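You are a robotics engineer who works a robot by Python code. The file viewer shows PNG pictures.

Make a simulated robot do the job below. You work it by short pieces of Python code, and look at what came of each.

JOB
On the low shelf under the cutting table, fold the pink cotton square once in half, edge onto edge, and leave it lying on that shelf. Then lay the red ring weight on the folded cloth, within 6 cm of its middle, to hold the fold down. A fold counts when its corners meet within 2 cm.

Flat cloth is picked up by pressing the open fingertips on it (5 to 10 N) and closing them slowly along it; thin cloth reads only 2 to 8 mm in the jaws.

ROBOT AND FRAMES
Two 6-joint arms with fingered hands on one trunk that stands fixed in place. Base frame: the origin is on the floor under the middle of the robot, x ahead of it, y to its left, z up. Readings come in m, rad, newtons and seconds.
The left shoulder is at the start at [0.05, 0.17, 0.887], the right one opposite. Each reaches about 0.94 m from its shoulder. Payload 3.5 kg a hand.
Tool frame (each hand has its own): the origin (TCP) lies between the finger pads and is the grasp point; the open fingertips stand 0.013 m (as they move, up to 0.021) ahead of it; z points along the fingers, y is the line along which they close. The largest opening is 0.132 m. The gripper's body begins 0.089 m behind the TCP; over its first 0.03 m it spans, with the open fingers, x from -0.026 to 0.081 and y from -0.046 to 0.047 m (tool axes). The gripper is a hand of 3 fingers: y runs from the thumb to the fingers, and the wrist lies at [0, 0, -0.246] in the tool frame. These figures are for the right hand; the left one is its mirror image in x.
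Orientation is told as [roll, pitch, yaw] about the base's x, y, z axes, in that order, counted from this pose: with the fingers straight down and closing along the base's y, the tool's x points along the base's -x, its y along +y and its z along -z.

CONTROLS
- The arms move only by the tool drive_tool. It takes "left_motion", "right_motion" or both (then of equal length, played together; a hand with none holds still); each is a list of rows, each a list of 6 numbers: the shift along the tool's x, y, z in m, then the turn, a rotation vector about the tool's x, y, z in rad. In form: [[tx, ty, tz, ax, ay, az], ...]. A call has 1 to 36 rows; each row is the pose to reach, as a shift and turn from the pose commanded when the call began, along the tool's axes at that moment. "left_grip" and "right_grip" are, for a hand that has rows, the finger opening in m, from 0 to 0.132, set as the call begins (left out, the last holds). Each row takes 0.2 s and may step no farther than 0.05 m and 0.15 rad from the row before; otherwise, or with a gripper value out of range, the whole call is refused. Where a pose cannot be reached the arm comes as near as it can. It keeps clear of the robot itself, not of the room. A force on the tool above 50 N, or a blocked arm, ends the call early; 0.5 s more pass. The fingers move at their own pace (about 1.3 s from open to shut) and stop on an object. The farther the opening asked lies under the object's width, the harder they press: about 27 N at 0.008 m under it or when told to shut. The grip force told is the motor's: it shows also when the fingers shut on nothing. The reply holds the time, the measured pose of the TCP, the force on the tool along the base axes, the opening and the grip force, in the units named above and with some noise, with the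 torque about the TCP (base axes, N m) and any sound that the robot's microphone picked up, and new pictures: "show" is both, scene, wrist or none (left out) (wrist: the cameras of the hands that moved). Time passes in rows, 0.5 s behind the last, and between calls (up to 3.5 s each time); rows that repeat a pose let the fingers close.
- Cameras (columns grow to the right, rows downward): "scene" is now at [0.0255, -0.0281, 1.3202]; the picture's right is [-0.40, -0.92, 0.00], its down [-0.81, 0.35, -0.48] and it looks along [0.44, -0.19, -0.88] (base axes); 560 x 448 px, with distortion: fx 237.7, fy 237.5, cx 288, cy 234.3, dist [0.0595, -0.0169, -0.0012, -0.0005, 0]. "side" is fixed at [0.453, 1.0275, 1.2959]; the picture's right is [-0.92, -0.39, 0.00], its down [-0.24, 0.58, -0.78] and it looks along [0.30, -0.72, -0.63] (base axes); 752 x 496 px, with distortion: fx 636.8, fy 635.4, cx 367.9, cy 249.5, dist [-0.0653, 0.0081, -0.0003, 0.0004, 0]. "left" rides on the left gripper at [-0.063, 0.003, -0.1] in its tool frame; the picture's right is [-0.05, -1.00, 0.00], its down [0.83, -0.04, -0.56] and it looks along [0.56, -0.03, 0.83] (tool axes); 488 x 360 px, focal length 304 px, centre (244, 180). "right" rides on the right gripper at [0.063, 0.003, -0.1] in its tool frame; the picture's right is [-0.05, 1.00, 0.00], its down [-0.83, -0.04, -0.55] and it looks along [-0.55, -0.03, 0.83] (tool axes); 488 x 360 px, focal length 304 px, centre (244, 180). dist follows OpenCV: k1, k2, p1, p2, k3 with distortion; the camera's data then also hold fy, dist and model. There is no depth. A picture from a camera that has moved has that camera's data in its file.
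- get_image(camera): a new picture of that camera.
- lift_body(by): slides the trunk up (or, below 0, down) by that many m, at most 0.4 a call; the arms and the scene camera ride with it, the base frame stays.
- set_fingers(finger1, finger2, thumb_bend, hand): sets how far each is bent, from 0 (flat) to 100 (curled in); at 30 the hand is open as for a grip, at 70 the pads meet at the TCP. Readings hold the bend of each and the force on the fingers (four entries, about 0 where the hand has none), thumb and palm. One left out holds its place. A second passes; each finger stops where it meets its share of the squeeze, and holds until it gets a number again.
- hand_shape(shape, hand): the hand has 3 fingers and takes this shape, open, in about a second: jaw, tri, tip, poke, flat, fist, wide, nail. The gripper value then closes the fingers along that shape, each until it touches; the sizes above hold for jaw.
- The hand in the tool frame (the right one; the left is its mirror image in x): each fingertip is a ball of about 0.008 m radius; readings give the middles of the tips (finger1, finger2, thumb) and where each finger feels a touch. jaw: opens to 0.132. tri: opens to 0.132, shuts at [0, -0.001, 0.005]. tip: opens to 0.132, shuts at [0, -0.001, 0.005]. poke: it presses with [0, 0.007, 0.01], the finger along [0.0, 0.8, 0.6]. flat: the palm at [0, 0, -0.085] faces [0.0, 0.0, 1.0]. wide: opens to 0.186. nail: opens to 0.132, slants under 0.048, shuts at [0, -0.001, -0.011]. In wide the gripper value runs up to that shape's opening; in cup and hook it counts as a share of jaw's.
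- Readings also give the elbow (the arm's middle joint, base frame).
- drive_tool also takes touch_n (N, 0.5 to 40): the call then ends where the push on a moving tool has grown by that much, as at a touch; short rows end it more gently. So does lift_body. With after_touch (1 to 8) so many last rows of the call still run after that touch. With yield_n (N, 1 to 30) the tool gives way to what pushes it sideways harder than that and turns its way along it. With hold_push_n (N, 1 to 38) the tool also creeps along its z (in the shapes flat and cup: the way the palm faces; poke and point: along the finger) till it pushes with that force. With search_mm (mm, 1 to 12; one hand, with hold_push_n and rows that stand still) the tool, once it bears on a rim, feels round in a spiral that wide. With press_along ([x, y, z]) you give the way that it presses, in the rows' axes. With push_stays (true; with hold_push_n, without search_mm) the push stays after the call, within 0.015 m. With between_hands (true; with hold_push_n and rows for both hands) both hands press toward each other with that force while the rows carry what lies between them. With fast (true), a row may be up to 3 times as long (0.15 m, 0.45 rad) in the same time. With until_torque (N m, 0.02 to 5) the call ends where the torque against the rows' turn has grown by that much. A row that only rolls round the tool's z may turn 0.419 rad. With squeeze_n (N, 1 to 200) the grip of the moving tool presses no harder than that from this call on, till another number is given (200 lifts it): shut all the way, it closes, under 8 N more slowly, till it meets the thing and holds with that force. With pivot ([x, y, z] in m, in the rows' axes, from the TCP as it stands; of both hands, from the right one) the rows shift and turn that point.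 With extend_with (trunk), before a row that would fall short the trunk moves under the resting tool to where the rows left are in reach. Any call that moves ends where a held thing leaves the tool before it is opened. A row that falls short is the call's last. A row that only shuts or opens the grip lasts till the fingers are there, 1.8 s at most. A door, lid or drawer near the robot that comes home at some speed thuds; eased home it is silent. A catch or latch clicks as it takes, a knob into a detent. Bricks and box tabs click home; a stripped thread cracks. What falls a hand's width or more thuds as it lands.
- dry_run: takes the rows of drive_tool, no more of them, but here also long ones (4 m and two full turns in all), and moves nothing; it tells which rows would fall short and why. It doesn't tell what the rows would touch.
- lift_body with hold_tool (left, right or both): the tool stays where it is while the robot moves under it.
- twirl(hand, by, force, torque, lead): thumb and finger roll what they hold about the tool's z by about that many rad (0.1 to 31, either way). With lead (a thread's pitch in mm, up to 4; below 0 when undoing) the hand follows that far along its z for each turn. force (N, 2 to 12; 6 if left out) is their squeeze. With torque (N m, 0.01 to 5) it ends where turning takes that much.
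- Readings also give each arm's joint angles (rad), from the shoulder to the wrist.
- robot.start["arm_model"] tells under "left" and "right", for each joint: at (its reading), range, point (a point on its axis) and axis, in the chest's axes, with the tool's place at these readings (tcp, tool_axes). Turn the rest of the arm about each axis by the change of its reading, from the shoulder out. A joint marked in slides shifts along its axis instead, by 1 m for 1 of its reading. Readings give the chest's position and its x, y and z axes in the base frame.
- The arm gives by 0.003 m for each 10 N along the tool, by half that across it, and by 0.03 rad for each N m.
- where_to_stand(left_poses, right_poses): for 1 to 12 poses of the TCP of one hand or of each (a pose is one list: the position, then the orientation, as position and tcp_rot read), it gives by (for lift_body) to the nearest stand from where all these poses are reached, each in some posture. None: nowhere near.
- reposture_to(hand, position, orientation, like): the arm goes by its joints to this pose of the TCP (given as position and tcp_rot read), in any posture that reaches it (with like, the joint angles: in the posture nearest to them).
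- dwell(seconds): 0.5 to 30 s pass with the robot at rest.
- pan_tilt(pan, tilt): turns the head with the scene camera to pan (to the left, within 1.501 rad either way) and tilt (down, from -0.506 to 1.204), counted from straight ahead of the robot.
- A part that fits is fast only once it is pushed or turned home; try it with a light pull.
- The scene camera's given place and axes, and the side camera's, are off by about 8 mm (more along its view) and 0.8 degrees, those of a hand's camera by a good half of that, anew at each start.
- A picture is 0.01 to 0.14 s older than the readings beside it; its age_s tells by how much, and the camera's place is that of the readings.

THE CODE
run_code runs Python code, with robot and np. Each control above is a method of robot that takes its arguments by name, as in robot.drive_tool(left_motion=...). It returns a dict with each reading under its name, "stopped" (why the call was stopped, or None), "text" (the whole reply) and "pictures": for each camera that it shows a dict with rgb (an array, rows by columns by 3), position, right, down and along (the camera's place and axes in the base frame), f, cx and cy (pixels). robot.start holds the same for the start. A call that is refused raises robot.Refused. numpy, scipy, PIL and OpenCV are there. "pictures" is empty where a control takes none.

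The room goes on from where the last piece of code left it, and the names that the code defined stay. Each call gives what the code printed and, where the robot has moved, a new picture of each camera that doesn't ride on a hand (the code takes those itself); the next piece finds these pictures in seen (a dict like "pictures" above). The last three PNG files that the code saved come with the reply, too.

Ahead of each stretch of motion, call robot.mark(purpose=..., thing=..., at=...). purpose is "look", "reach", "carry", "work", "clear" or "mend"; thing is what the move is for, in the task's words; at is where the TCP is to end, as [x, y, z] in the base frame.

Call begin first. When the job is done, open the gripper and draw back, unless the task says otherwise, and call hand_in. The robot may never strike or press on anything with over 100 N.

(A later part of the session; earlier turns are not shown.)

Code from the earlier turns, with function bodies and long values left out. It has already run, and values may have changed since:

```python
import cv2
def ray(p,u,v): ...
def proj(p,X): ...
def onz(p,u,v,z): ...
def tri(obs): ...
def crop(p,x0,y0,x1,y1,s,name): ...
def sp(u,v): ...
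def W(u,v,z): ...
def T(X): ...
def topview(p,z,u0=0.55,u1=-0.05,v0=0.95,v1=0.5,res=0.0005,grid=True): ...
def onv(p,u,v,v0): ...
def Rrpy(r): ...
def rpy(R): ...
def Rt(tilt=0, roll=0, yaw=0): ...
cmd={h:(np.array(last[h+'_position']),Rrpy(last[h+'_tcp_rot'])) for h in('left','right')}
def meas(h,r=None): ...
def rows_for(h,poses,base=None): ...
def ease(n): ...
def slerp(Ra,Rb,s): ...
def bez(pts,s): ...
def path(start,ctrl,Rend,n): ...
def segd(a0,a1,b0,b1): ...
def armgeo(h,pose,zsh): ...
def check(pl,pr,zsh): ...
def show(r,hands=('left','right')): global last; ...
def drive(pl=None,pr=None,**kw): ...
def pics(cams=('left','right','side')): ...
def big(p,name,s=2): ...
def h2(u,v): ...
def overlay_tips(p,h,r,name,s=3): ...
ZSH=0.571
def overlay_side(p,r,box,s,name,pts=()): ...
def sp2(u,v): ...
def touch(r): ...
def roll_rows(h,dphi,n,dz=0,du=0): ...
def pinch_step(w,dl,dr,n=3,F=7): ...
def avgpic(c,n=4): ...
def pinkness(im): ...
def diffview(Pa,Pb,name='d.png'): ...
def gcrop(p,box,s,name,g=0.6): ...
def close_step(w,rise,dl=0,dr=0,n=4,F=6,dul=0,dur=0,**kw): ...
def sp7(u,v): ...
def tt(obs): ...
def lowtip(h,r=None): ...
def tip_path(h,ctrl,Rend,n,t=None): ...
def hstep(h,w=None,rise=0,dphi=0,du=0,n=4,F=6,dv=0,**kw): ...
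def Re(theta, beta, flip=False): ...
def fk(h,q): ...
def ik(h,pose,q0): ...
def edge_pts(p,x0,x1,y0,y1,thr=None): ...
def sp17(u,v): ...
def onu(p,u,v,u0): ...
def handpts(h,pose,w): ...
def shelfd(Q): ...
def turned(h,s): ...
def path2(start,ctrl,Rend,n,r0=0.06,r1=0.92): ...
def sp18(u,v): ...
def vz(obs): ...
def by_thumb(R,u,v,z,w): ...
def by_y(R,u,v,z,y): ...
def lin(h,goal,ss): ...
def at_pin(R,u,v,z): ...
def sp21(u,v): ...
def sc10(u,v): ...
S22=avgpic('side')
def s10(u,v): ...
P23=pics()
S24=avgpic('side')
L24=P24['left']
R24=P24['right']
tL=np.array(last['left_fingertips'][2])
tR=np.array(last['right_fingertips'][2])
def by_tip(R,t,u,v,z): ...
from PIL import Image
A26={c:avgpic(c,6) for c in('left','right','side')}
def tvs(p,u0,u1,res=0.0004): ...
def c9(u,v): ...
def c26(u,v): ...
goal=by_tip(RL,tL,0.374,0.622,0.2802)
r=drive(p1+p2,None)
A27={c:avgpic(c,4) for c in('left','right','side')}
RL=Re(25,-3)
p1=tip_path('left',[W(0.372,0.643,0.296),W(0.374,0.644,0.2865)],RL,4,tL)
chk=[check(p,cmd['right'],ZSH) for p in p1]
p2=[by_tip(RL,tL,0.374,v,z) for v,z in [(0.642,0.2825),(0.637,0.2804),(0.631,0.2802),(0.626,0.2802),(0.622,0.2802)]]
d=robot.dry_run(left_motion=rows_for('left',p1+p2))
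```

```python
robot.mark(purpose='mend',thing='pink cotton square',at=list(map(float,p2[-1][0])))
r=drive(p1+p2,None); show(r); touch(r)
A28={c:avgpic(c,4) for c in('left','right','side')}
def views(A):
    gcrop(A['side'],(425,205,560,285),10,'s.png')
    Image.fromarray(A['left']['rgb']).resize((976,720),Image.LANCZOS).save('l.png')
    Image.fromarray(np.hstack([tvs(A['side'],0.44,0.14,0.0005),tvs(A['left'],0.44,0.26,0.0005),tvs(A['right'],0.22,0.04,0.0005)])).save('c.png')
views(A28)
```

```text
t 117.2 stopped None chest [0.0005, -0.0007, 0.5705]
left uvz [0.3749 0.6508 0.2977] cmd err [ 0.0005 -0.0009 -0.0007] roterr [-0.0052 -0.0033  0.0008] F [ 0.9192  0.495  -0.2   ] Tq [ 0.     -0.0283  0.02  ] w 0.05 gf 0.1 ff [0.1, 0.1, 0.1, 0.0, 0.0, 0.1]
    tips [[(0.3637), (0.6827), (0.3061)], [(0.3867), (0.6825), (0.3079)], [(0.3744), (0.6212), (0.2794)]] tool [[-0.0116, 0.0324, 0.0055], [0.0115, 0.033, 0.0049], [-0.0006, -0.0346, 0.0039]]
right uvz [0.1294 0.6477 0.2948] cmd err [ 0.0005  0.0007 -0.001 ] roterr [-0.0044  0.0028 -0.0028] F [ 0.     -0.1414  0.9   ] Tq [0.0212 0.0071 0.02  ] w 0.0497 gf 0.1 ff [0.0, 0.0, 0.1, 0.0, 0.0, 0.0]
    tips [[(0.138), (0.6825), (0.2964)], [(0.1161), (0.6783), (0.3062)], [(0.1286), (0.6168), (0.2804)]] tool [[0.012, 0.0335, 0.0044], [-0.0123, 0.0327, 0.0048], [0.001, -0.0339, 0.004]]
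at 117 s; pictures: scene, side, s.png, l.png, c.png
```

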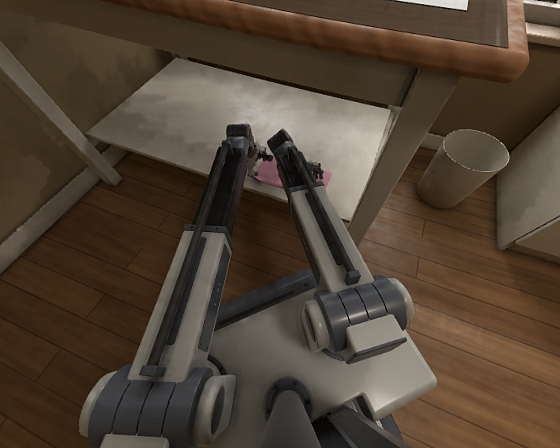

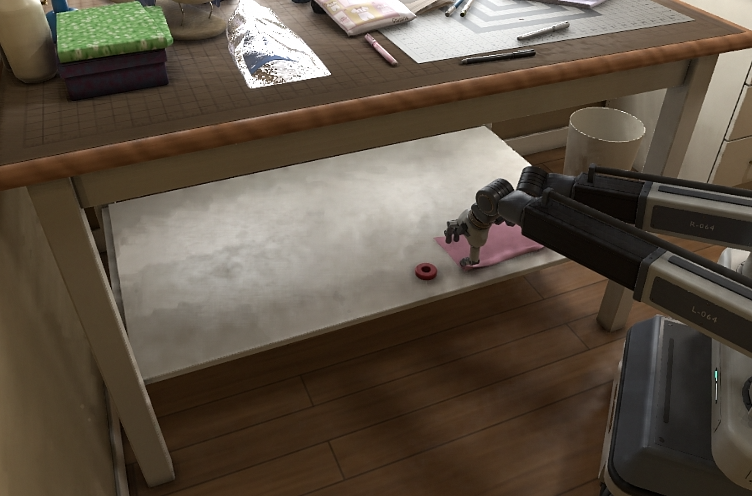

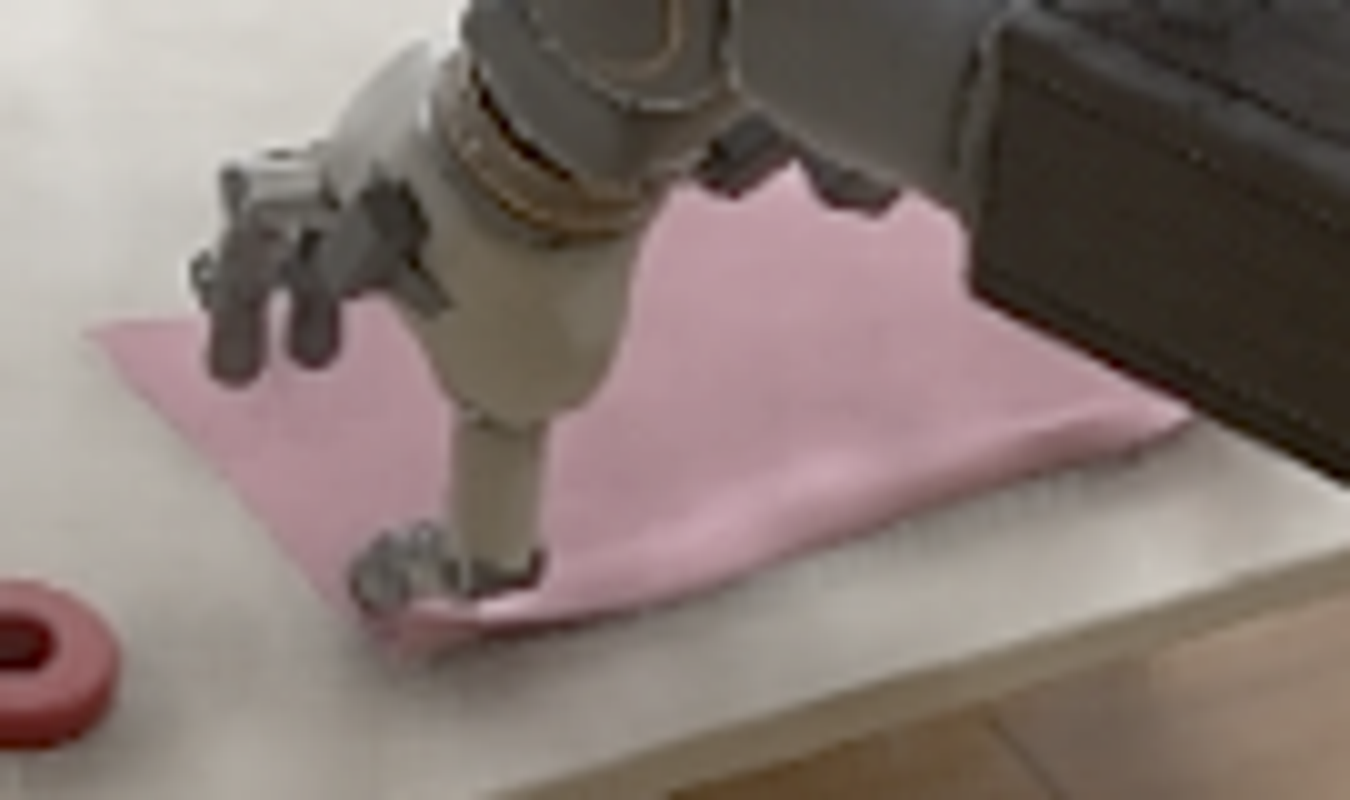

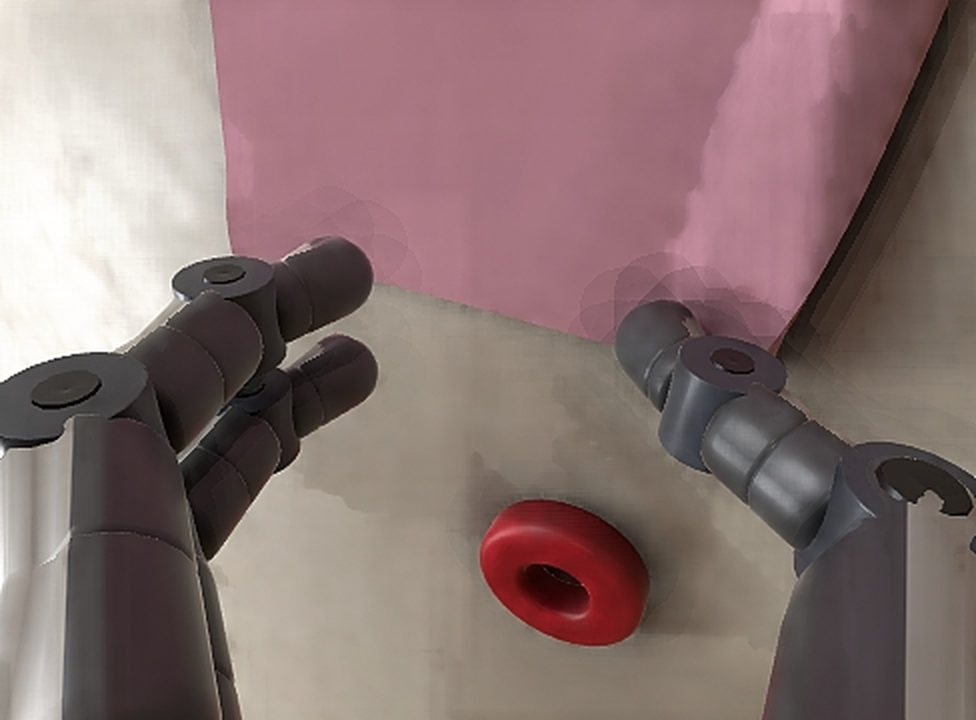

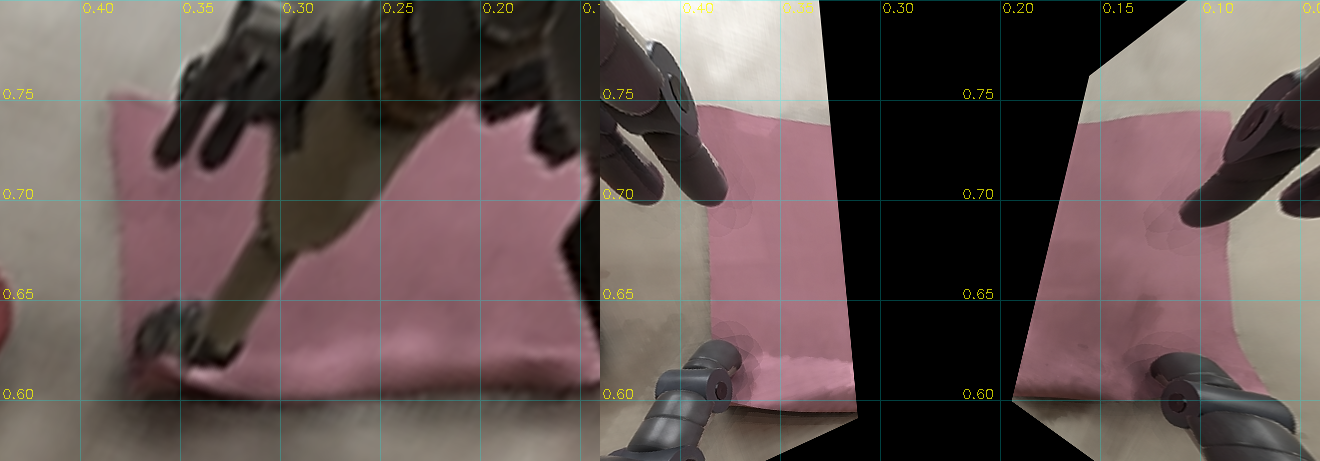

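```python
def g(im,gm=0.7): return np.clip(255*(im/255.)**gm,0,255).astype(np.uint8)
ims=[g(topview(p,0.269,0.42,0.04,0.79,0.57,0.0006)) for p in (S22,P23['side'],S24,A26['side'],A27['side'],A28['side'])]
Image.fromarray(np.vstack([np.hstack(ims[:2]),np.hstack(ims[2:4]),np.hstack(ims[4:])])).save('a.png')
A28b={c:avgpic(c,12) for c in('left','right','side')}
def enh(im,lo=None,hi=None):
    x=im.astype(float).sum(2)/3; m=(im[...,0].astype(int)-im[...,1])>25
    lo=np.percentile(x[m],3); hi=np.percentile(x[m],97)
    return np.clip((x-lo)/(hi-lo)*255,0,255).astype(np.uint8)
Image.fromarray(np.hstack([enh(topview(p,0.269,0.41,0.28,0.78,0.58,0.0003,False)) for p in (L24,A27['left'],A28b['left'])])).save('b.png')
Image.fromarray(np.hstack([enh(topview(p,0.269,0.20,0.06,0.78,0.58,0.0003,False)) for p in (R24,A27['right'],A28b['right'])])).save('c.png')
```

```text
at 117 s; pictures: a.png, b.png, c.png
```

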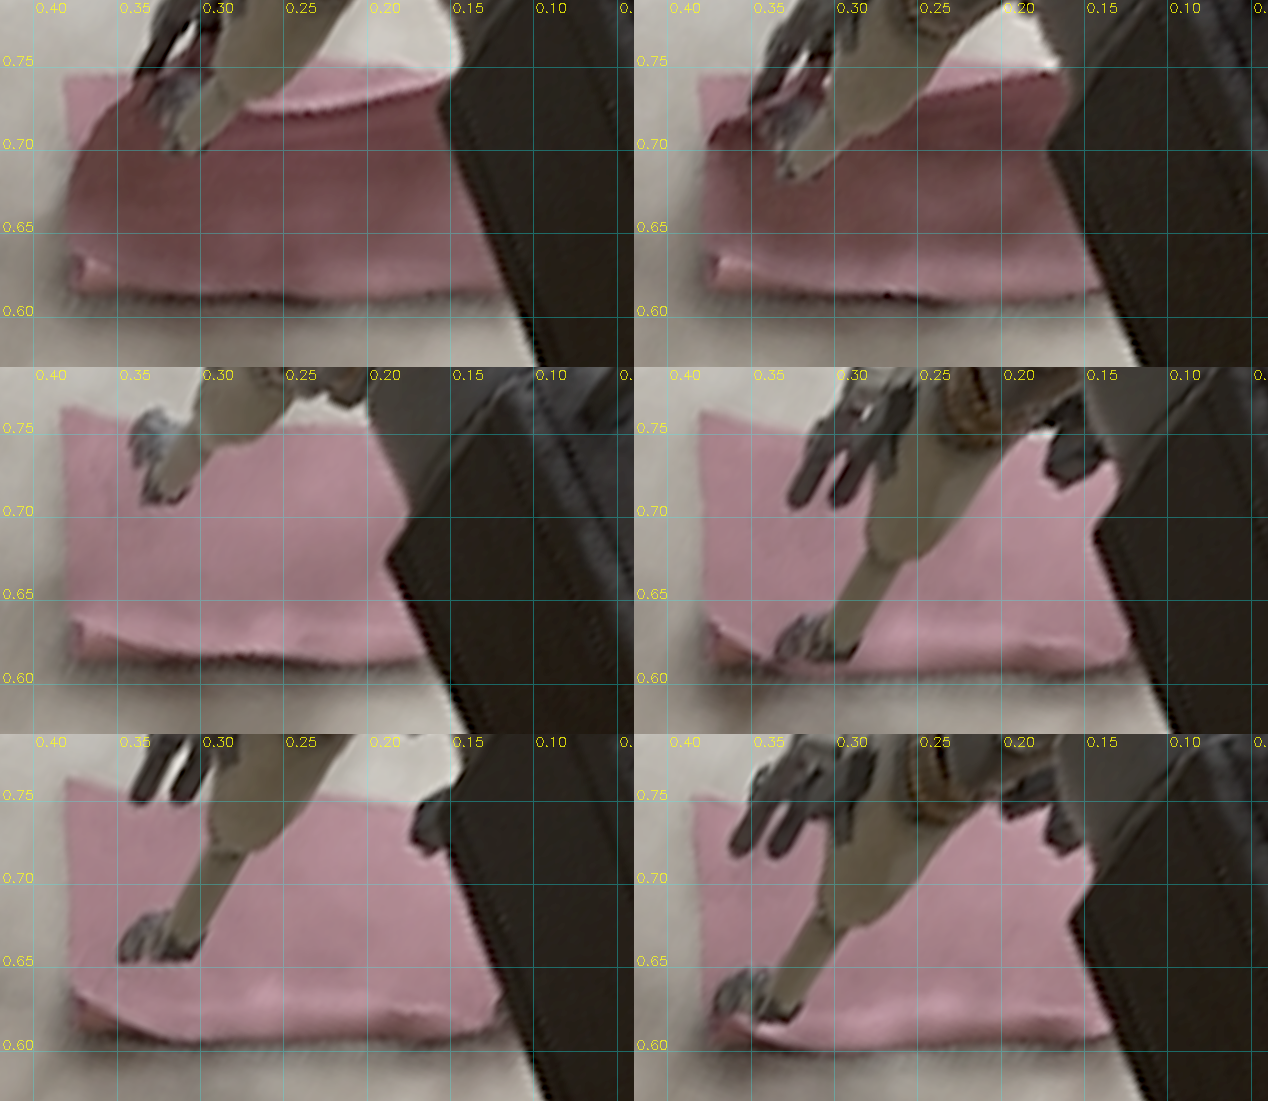

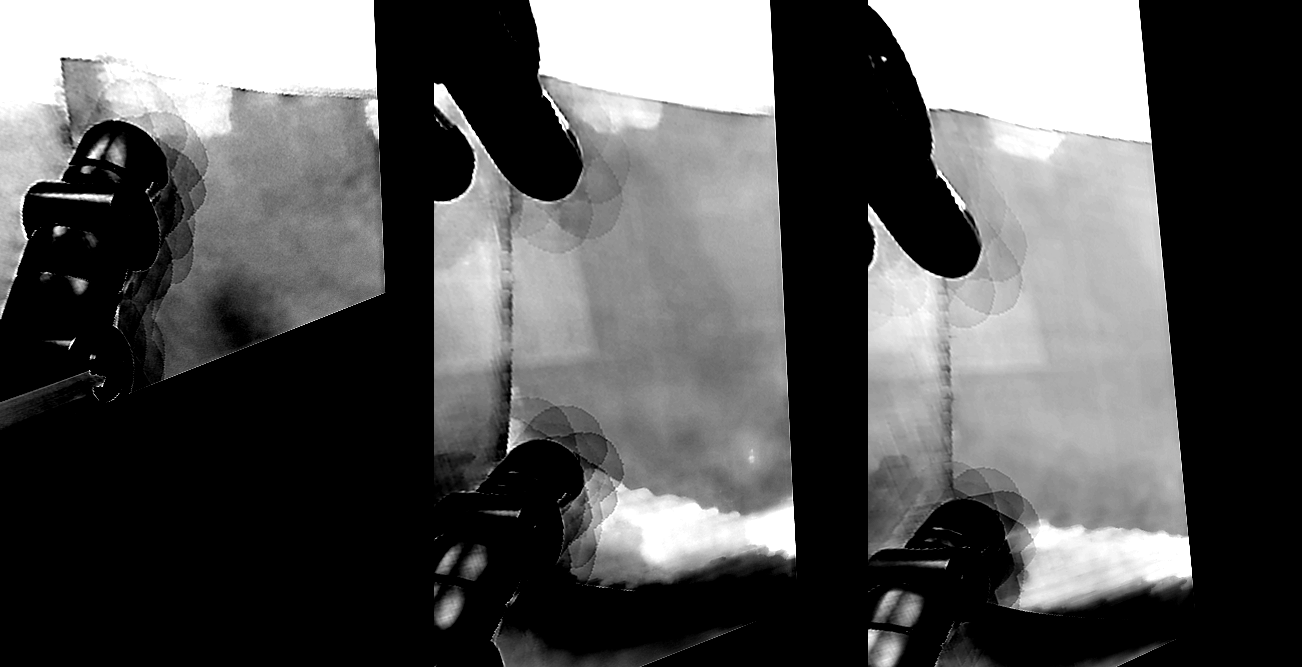

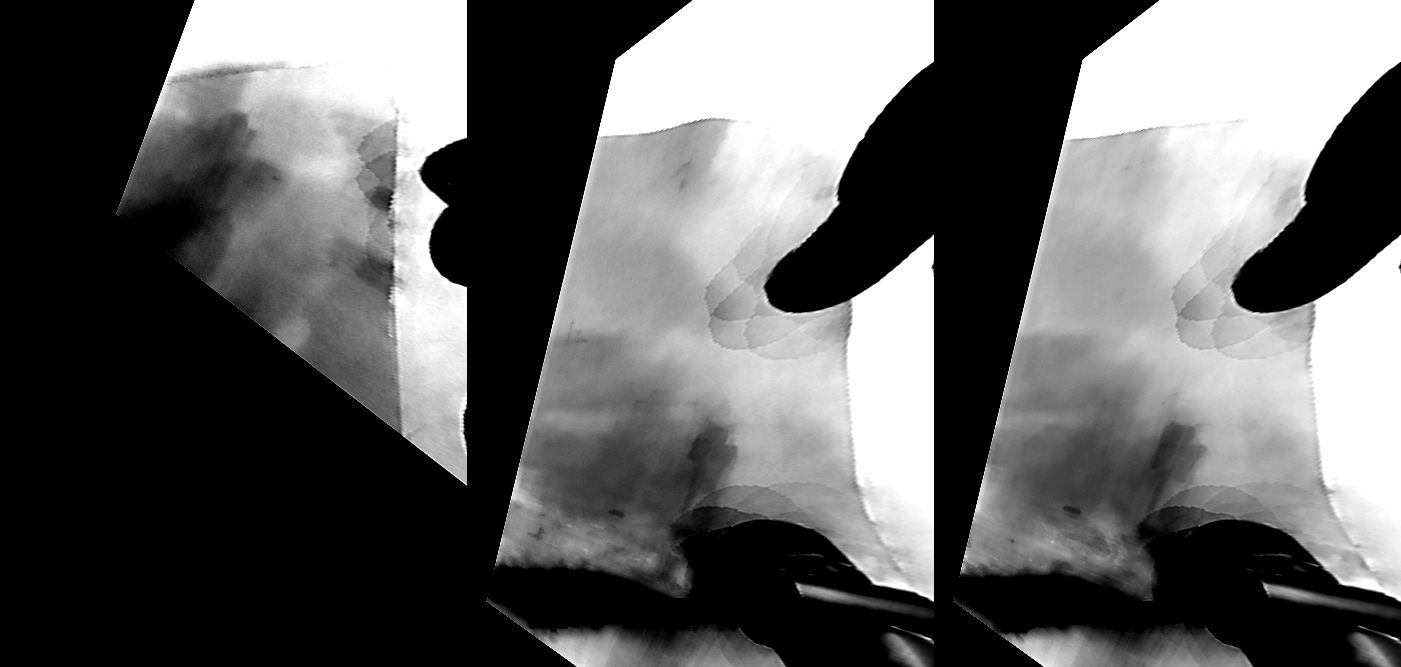

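```python
p3=[by_tip(RL,tL,0.374,v,z) for v,z in [(0.619,0.2808),(0.615,0.2812),(0.611,0.2812),(0.608,0.2812)]]
robot.mark(purpose='mend',thing='pink cotton square',at=list(map(float,p3[-1][0])))
r=drive(p3,None); show(r); touch(r)
A29={c:avgpic(c,6) for c in('left','right','side')}
views(A29)
```

```text
t 118.4 stopped None chest [0.0005, -0.0007, 0.5705]
left uvz [0.374 0.638 0.299] cmd err [-0.0004  0.0003 -0.0004] roterr [-0.0052 -0.0033  0.0008] F [-0.0707  0.2121  0.    ] Tq [0.0071 0.0354 0.01  ] w 0.05 gf 0.2 ff [0.0, 0.0, 0.0, 0.1, 0.0, 0.0]
    tips [[(0.3627), (0.6699), (0.3074)], [(0.3858), (0.6697), (0.3092)], [(0.3735), (0.6084), (0.2807)]] tool [[-0.0116, 0.0324, 0.0055], [0.0115, 0.033, 0.0049], [-0.0006, -0.0346, 0.0039]]
right uvz [0.1294 0.6477 0.2948] cmd err [ 0.0005  0.0007 -0.001 ] roterr [-0.0044  0.0028 -0.0028] F [-0.7071 -0.8485 -0.3   ] Tq [-0.0212  0.0071  0.01  ] w 0.0497 gf 0.2 ff [0.0, 0.0, 0.1, 0.0, 0.0, 0.0]
    tips [[(0.138), (0.6825), (0.2964)], [(0.1161), (0.6783), (0.3062)], [(0.1286), (0.6168), (0.2804)]] tool [[0.012, 0.0335, 0.0044], [-0.0123, 0.0327, 0.0048], [0.001, -0.0339, 0.004]]
at 118 s; pictures: scene, side, s.png, l.png, c.png
```

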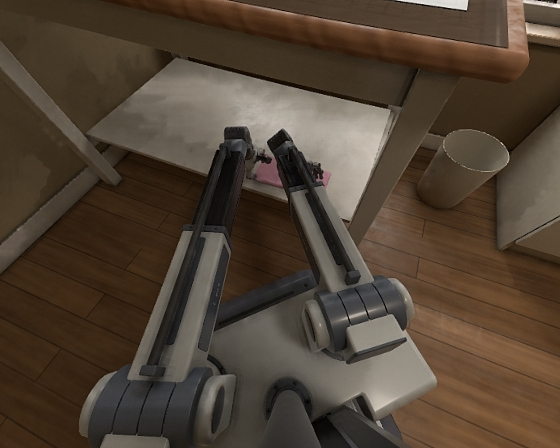

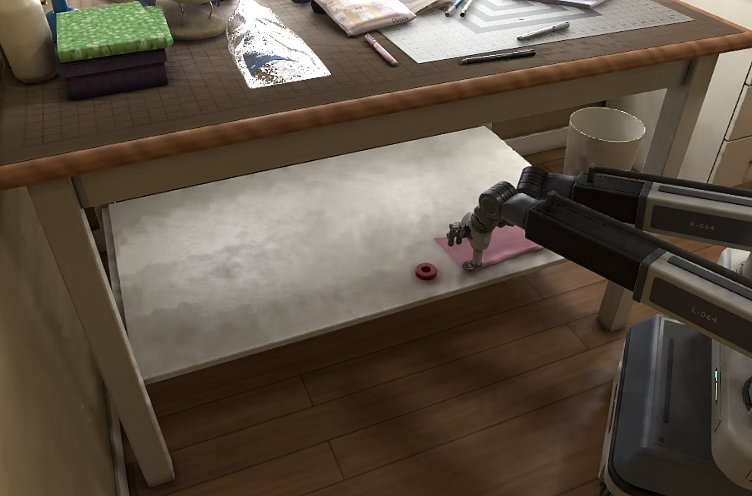

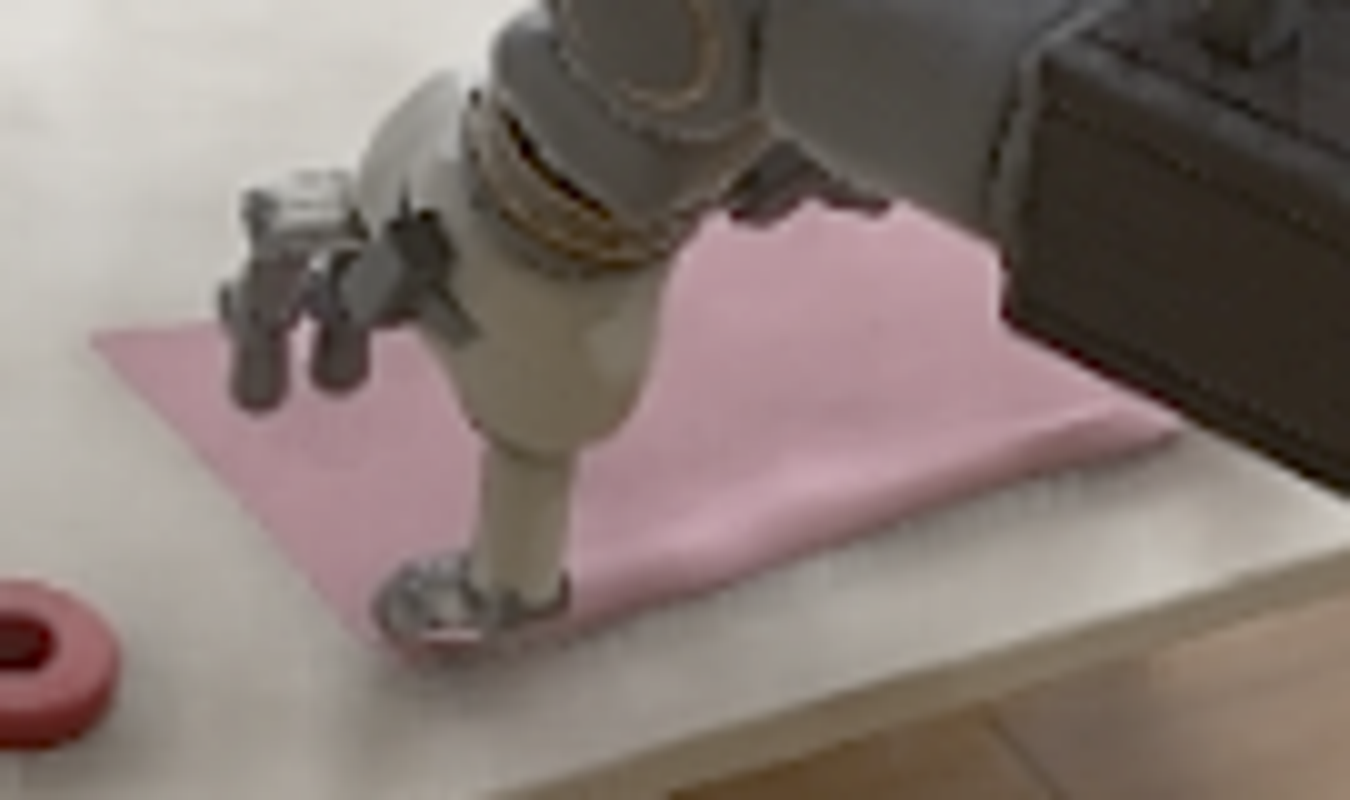

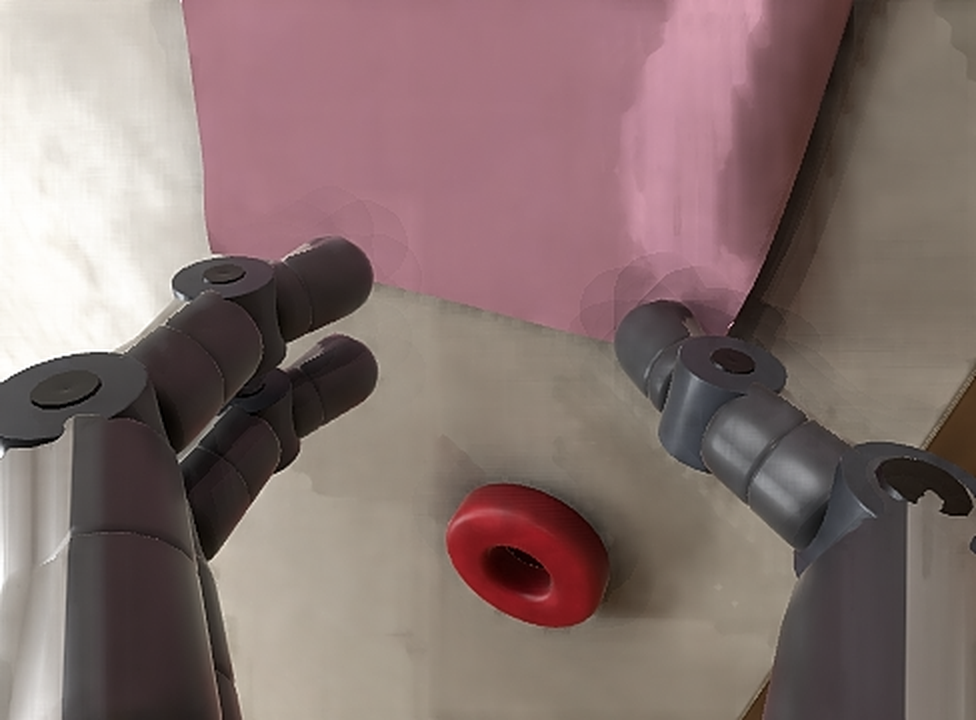

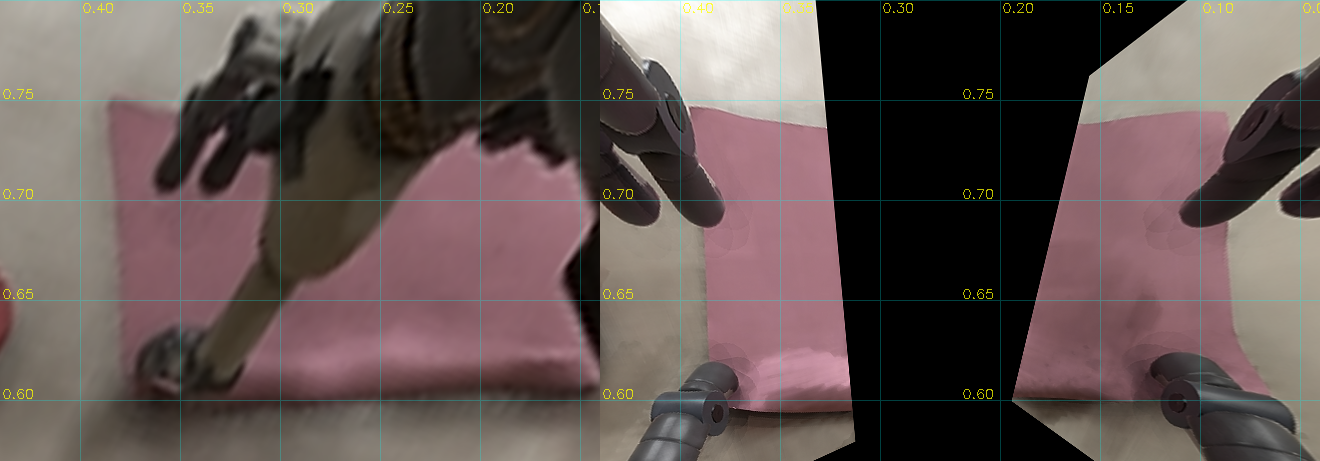

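```python
from scipy.optimize import least_squares
def redmask(p):
    im=p['rgb'].astype(float); m=((im[...,0]>1.9*im[...,1])&(im[...,0]>1.8*im[...,2])&(im[...,0]>35)).astype(np.uint8)
    return m
def ringcont(p,c,rad=60):
    m=redmask(p); q=np.array(proj(p,c)).ravel()[:2]
    n,lab,st,ce=cv2.connectedComponentsWithStats(m)
    i=min([k for k in range(1,n) if st[k,4]>40],key=lambda k:np.linalg.norm(ce[k]-q))
    pts=np.argwhere(lab==i)[:,::-1].astype(float)
    return pts
ang=np.linspace(0,2*np.pi,36,endpoint=False); D=np.c_[np.cos(ang),np.sin(ang)]
def ringpts(u,v,Ro,H,z0=0.267,rc=None):
    rc=H*0.42 if rc is None else rc
    a=np.linspace(0,2*np.pi,48,endpoint=False); b=np.linspace(0,np.pi/2,5)
    prof=[(Ro-rc+rc*np.cos(t),z0+H-rc+rc*np.sin(t)) for t in b]+[(Ro-rc+rc*np.cos(t),z0+rc-rc*np.sin(t)) for t in b]
    return np.array([W(u+r_*np.cos(t),v+r_*np.sin(t),z) for r_,z in prof for t in a])
def projn(p,X):
    Xc=(X-np.array(p['position']))@np.array([p['right'],p['down'],p['along']]).T
    x=Xc[:,0]/Xc[:,2]; y=Xc[:,1]/Xc[:,2]
    k1,k2,p1,p2,k3=p.get('dist',np.zeros(5)); r2=x*x+y*y; gg=1+k1*r2+k2*r2**2+k3*r2**3
    return np.c_[p['f']*(x*gg+2*p1*x*y+p2*(r2+2*x*x))+p['cx'],p.get('fy',p['f'])*(y*gg+p1*(r2+2*y*y)+2*p2*x*y)+p['cy']]
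def fitring(ps,x0=(0.467,0.635,0.026,0.014),fix=False):
    S=[(ringcont(p,W(x0[0],x0[1],0.274))@D.T).max(0)+0.4 for p in ps]
    def res(x):
        xx=list(x)+list(x0[len(x):]); X=ringpts(*xx)
        return np.concatenate([(projn(p,X)@D.T).max(0)-s for p,s in zip(ps,S)])
    o=least_squares(res,x0[:2] if fix else x0,x_scale=0.001,diff_step=1e-3); return np.round(o.x,4),np.round(np.std(o.fun),2)
for nm,ps in [('L27',[A27['left']]),('L28',[A28['left']]),('L29',[A29['left']]),('Lall',[A27['left'],A28['left'],A29['left']])]:
    print(nm,fitring(ps))
print('side',fitring([A29['side']],fix=True))
```

```text
L27 (array([0.4677, 0.6325, 0.026 , 0.0192]), np.float64(0.42))
L28 (array([0.4644, 0.6301, 0.0258, 0.0182]), np.float64(0.47))
L29 (array([0.4663, 0.6312, 0.0259, 0.0183]), np.float64(0.45))
Lall (array([0.4681, 0.6315, 0.0265, 0.0161]), np.float64(1.55))
side (array([0.4674, 0.6312]), np.float64(0.58))
at 118 s; pictures: none, as the robot has not moved
```

```python
RG=Re(2,-11)
N=18
pL0=T(cmd['left'][0]); pR0=T(cmd['right'][0])
def sm(s): s=np.clip(s,0,1); return s*s*(3-2*s)
ss=np.arange(1,N+1)/N
cl=[cmd['left'][0],W(pL0[0],pL0[1],0.350),W(0.385,0.60,0.355),W(0.44,0.42,0.345),W(0.50,0.32,0.33)]
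cr=[cmd['right'][0],W(pR0[0],pR0[1],0.345),W(pR0[0]+0.02,pR0[1],0.350),W(0.44,0.634,0.345),W(0.464,0.631,0.312)]
pl=[(bez(cl,sm(min(1,s*1.25))*0.85+0.15*min(1,s*1.25)),RL) for s in ss]
sr=[0.85*sm(s)+0.15*s for s in ss]
pr=[(bez(cr,s),slerp(cmd['right'][1],RG,sm((s-0.05)/0.9))) for s in sr]
prevl,prevr=cmd['left'],cmd['right']
for a,b in zip(pl,pr):
    hl,hr=handpts('left',a,0.05),handpts('right',b,0.05)
    dd=np.min(np.linalg.norm(hl[:,None]-hr[None],axis=2))
    print(T(a[0]),T(b[0]),'step %.3f %.3f'%(np.linalg.norm(a[0]-prevl[0]),np.linalg.norm(b[0]-prevr[0])),'lowR %.3f hh %.3f'%(hr[:,2].min(),dd),check(a,b,ZSH))
    prevl,prevr=a,b
print(robot.dry_run(left_motion=rows_for('left',pl),right_motion=rows_for('right',pr))['text'])
```

```text
[0.3744 0.6376 0.3037] [0.129  0.647  0.2989] step 0.004 0.003 lowR 0.284 hh 0.077 left L=0.654 apron=0.109 leg=0.366 | right L=0.538 apron=0.112 leg=0.163 | arms 0.127
[0.3747 0.6366 0.3115] [0.1293 0.647  0.3043] step 0.008 0.005 lowR 0.290 hh 0.079 left L=0.652 apron=0.104 leg=0.367 | right L=0.538 apron=0.108 leg=0.164 | arms 0.127
[0.3757 0.6333 0.3209] [0.1305 0.647  0.3111] step 0.010 0.007 lowR 0.296 hh 0.081 left L=0.649 apron=0.099 leg=0.368 | right L=0.537 apron=0.102 leg=0.164 | arms 0.128
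[0.378  0.6256 0.3301] [0.1338 0.6469 0.3186] step 0.012 0.008 lowR 0.304 hh 0.085 left L=0.642 apron=0.097 leg=0.372 | right L=0.537 apron=0.095 leg=0.163 | arms 0.133
[0.3824 0.6111 0.3378] [0.1408 0.6466 0.3258] step 0.017 0.010 lowR 0.312 hh 0.092 left L=0.630 apron=0.101 leg=0.378 | right L=0.538 apron=0.087 leg=0.163 | arms 0.144
[0.3897 0.5883 0.3432] [0.1533 0.6462 0.332 ] step 0.025 0.014 lowR 0.318 hh 0.104 left L=0.611 apron=0.115 leg=0.389 | right L=0.541 apron=0.078 leg=0.162 | arms 0.162
[0.4001 0.5566 0.346 ] [0.173  0.6454 0.337 ] step 0.033 0.020 lowR 0.324 hh 0.123 left L=0.585 apron=0.130 leg=0.405 | right L=0.546 apron=0.069 leg=0.163 | arms 0.189
[0.4137 0.5174 0.3463] [0.2004 0.6442 0.3402] step 0.041 0.028 lowR 0.328 hh 0.136 left L=0.556 apron=0.145 leg=0.427 | right L=0.556 apron=0.061 leg=0.164 | arms 0.221
[0.4297 0.4739 0.3447] [0.2351 0.6427 0.3417] step 0.046 0.035 lowR 0.331 hh 0.161 left L=0.525 apron=0.167 leg=0.453 | right L=0.569 apron=0.055 leg=0.168 | arms 0.251
[0.447  0.4302 0.3419] [0.2753 0.641  0.3415] step 0.047 0.040 lowR 0.332 hh 0.192 left L=0.497 apron=0.197 leg=0.480 | right L=0.586 apron=0.053 leg=0.173 | arms 0.269
[0.464  0.3905 0.3384] [0.3179 0.639  0.3397] step 0.043 0.043 lowR 0.331 hh 0.212 left L=0.475 apron=0.229 leg=0.506 | right L=0.606 apron=0.053 leg=0.180 | arms 0.288
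[0.4792 0.3583 0.335 ] [0.3592 0.637  0.3366] step 0.036 0.041 lowR 0.329 hh 0.225 left L=0.460 apron=0.258 leg=0.527 | right L=0.626 apron=0.056 leg=0.186 | arms 0.303
[0.4911 0.3355 0.3322] [0.3957 0.6352 0.3323] step 0.026 0.037 lowR 0.325 hh 0.234 left L=0.452 apron=0.279 leg=0.541 | right L=0.645 apron=0.061 leg=0.193 | arms 0.315
[0.4985 0.3225 0.3304] [0.4245 0.6336 0.3274] step 0.015 0.029 lowR 0.321 hh 0.238 left L=0.449 apron=0.291 leg=0.549 | right L=0.661 apron=0.065 leg=0.198 | arms 0.320
[0.5  0.32 0.33] [0.4446 0.6325 0.3224] step 0.003 0.021 lowR 0.316 hh 0.235 left L=0.448 apron=0.294 leg=0.550 | right L=0.673 apron=0.069 leg=0.203 | arms 0.317
[0.5  0.32 0.33] [0.4564 0.6317 0.3177] step 0.000 0.013 lowR 0.312 hh 0.232 left L=0.448 apron=0.294 leg=0.550 | right L=0.681 apron=0.072 leg=0.206 | arms 0.315
[0.5  0.32 0.33] [0.4621 0.6312 0.3141] step 0.000 0.007 lowR 0.308 hh 0.230 left L=0.448 apron=0.294 leg=0.550 | right L=0.684 apron=0.075 leg=0.207 | arms 0.313
[0.5  0.32 0.33] [0.464 0.631 0.312] step 0.000 0.003 lowR 0.306 hh 0.230 left L=0.448 apron=0.294 leg=0.550 | right L=0.686 apron=0.076 leg=0.208 | arms 0.313
every row is in reach
left fingertips at the last pose, as now bent (base frame): [[0.593, 0.096, 0.338], [0.61, 0.113, 0.339], [0.559, 0.148, 0.311]]
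right fingertips at the last pose, as now bent (base frame): [[0.807, -0.133, 0.31], [0.79, -0.149, 0.305], [0.751, -0.094, 0.306]]
at 118 s; pictures: scene, side
```

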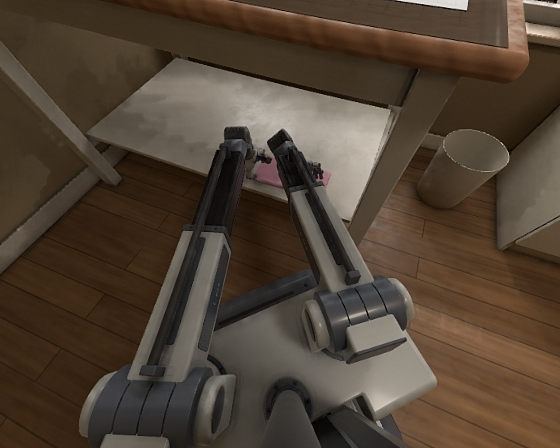

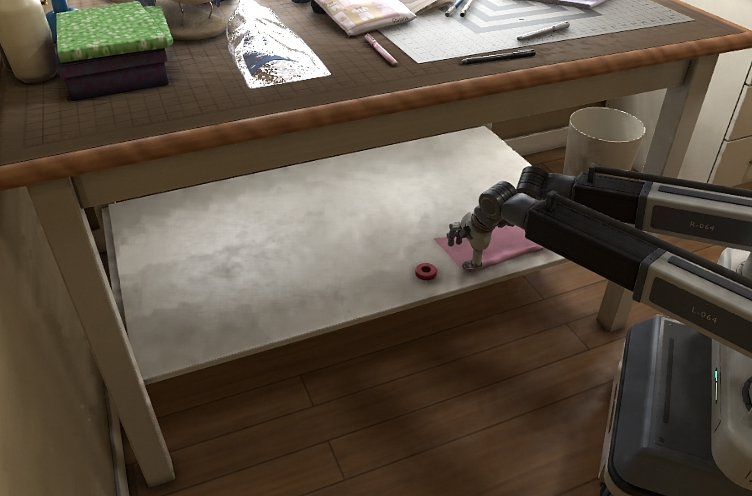

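```python
cr=[cmd['right'][0],W(pR0[0],pR0[1],0.338),W(pR0[0]+0.02,pR0[1],0.336),W(0.44,0.634,0.330),W(0.464,0.631,0.312)]
pr=[(bez(cr,s),slerp(cmd['right'][1],RG,sm((s-0.05)/0.9))) for s in sr]
robot.mark(purpose='reach',thing='red ring weight',at=list(map(float,pr[-1][0])))
r=drive(pl,pr); show(r); touch(r)
A30={c:avgpic(c,8) for c in('right','side')}
gcrop(A30['side'],(425,205,560,285),10,'s.png')
Image.fromarray(A30['right']['rgb']).resize((1464,1080),Image.LANCZOS).save('r.png')
Image.fromarray(np.hstack([g(tvs(A30['side'],0.44,0.04,0.0005)),g(tvs(A30['right'],0.52,0.26,0.0005))])).save('c.png')
print(fitring([A30['right']]))
```

```text
t 122.5 stopped None chest [0.0005, -0.0004, 0.5705]
left uvz [0.4994 0.3195 0.3309] cmd err [-0.0006 -0.0005  0.0009] roterr [-0.0042 -0.0014  0.0009] F [0.7071 0.2828 0.4   ] Tq [ 0.0212 -0.0212 -0.04  ] w 0.05 gf 0.1 ff [0.0, 0.0, 0.0, 0.0, 0.0, 0.1]
    tips [[(0.4882), (0.3515), (0.3392)], [(0.5112), (0.3512), (0.3411)], [(0.499), (0.2899), (0.3126)]] tool [[-0.0116, 0.0324, 0.0055], [0.0115, 0.033, 0.0049], [-0.0006, -0.0346, 0.0039]]
right uvz [0.4634 0.6299 0.3122] cmd err [-0.0006 -0.0011  0.0002] roterr [-0.0044 -0.0028 -0.0004] F [ 0.1414  0.1414 -0.4   ] Tq [ 0.0141  0.0424 -0.01  ] w 0.0497 gf 0.1 ff [0.0, 0.0, 0.0, 0.0, 0.0, 0.0]
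    tips [[(0.476), (0.6635), (0.3115)], [(0.4522), (0.6628), (0.3065)], [(0.4652), (0.5962), (0.3071)]] tool [[0.012, 0.0335, 0.0044], [-0.0123, 0.0327, 0.0048], [0.001, -0.0339, 0.004]]
(array([0.4658, 0.6307, 0.0262, 0.0109]), np.float64(0.23))
at 122 s; pictures: scene, side, s.png, r.png, c.png
```

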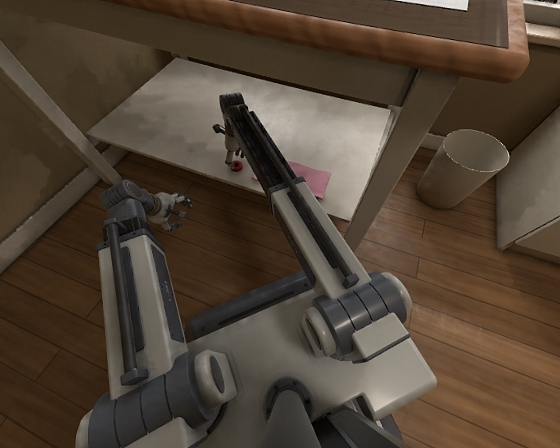

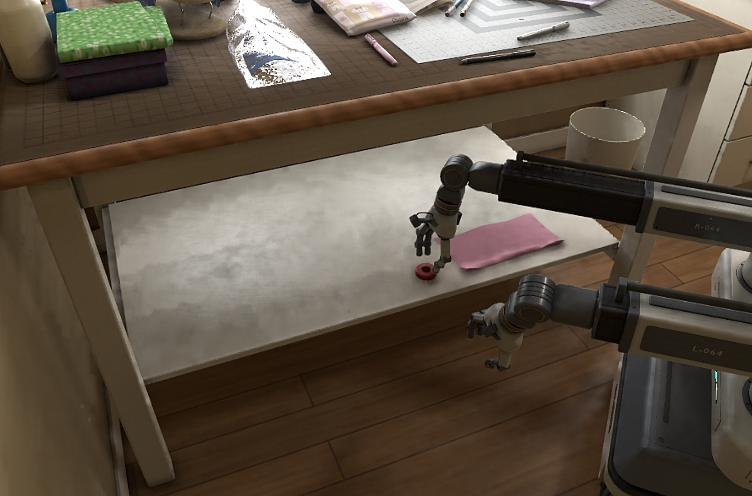

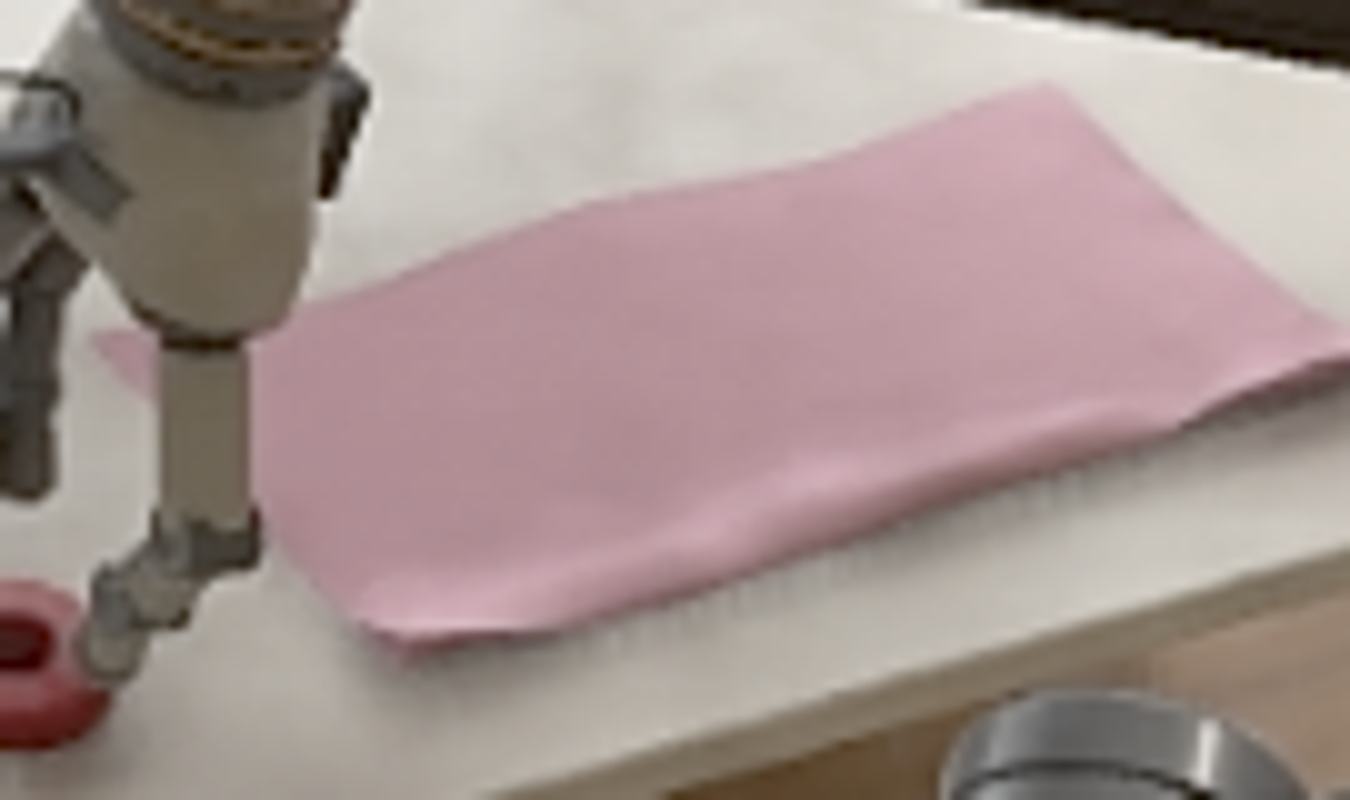

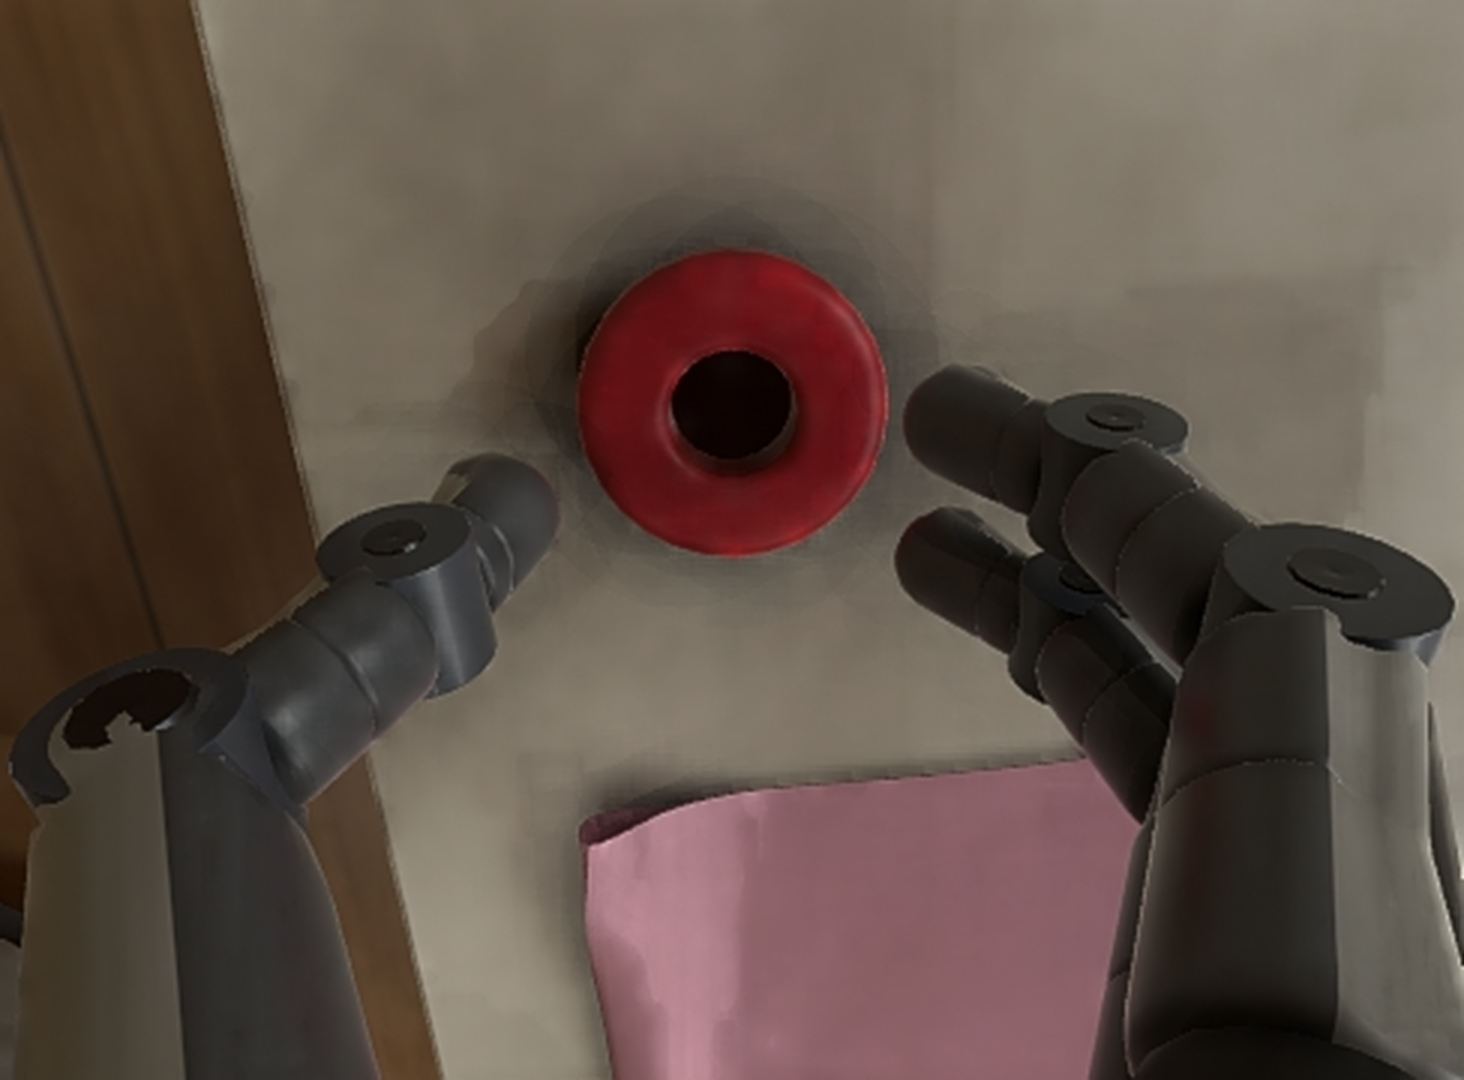

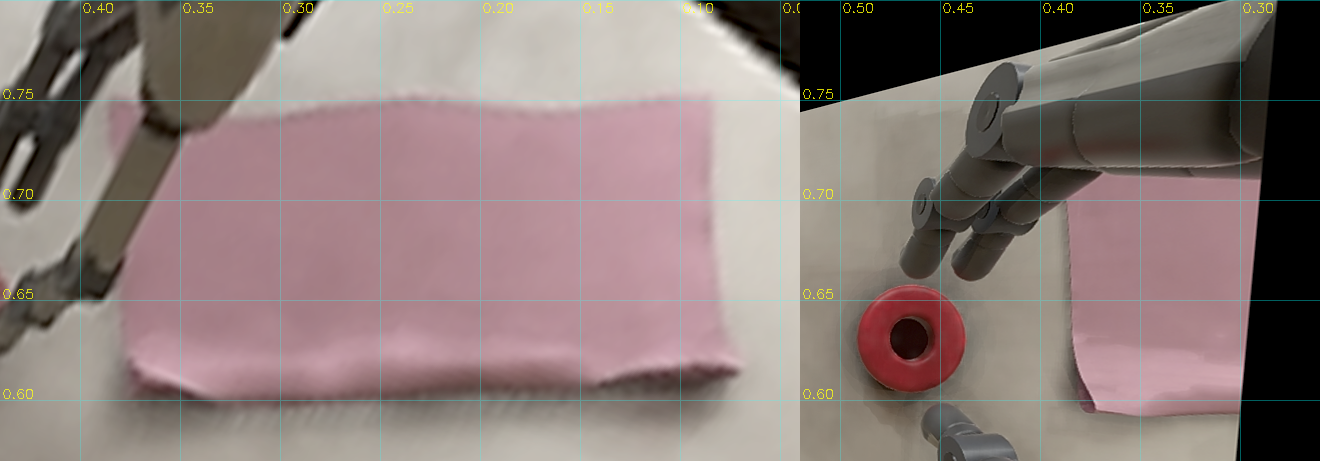

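```python
R30=avgpic('right',16); S30=avgpic('side',16)
gcrop(R30,(185,240,375,310),8,'a.png',0.8)
gcrop(R30,(185,255,255,305),20,'b.png',0.7)
gcrop(S30,(425,205,575,280),10,'c.png',0.8)
print(T(R30['position']))
```

```text
[0.5053 0.6286 0.4233]
at 122 s; pictures: a.png, b.png, c.png
```

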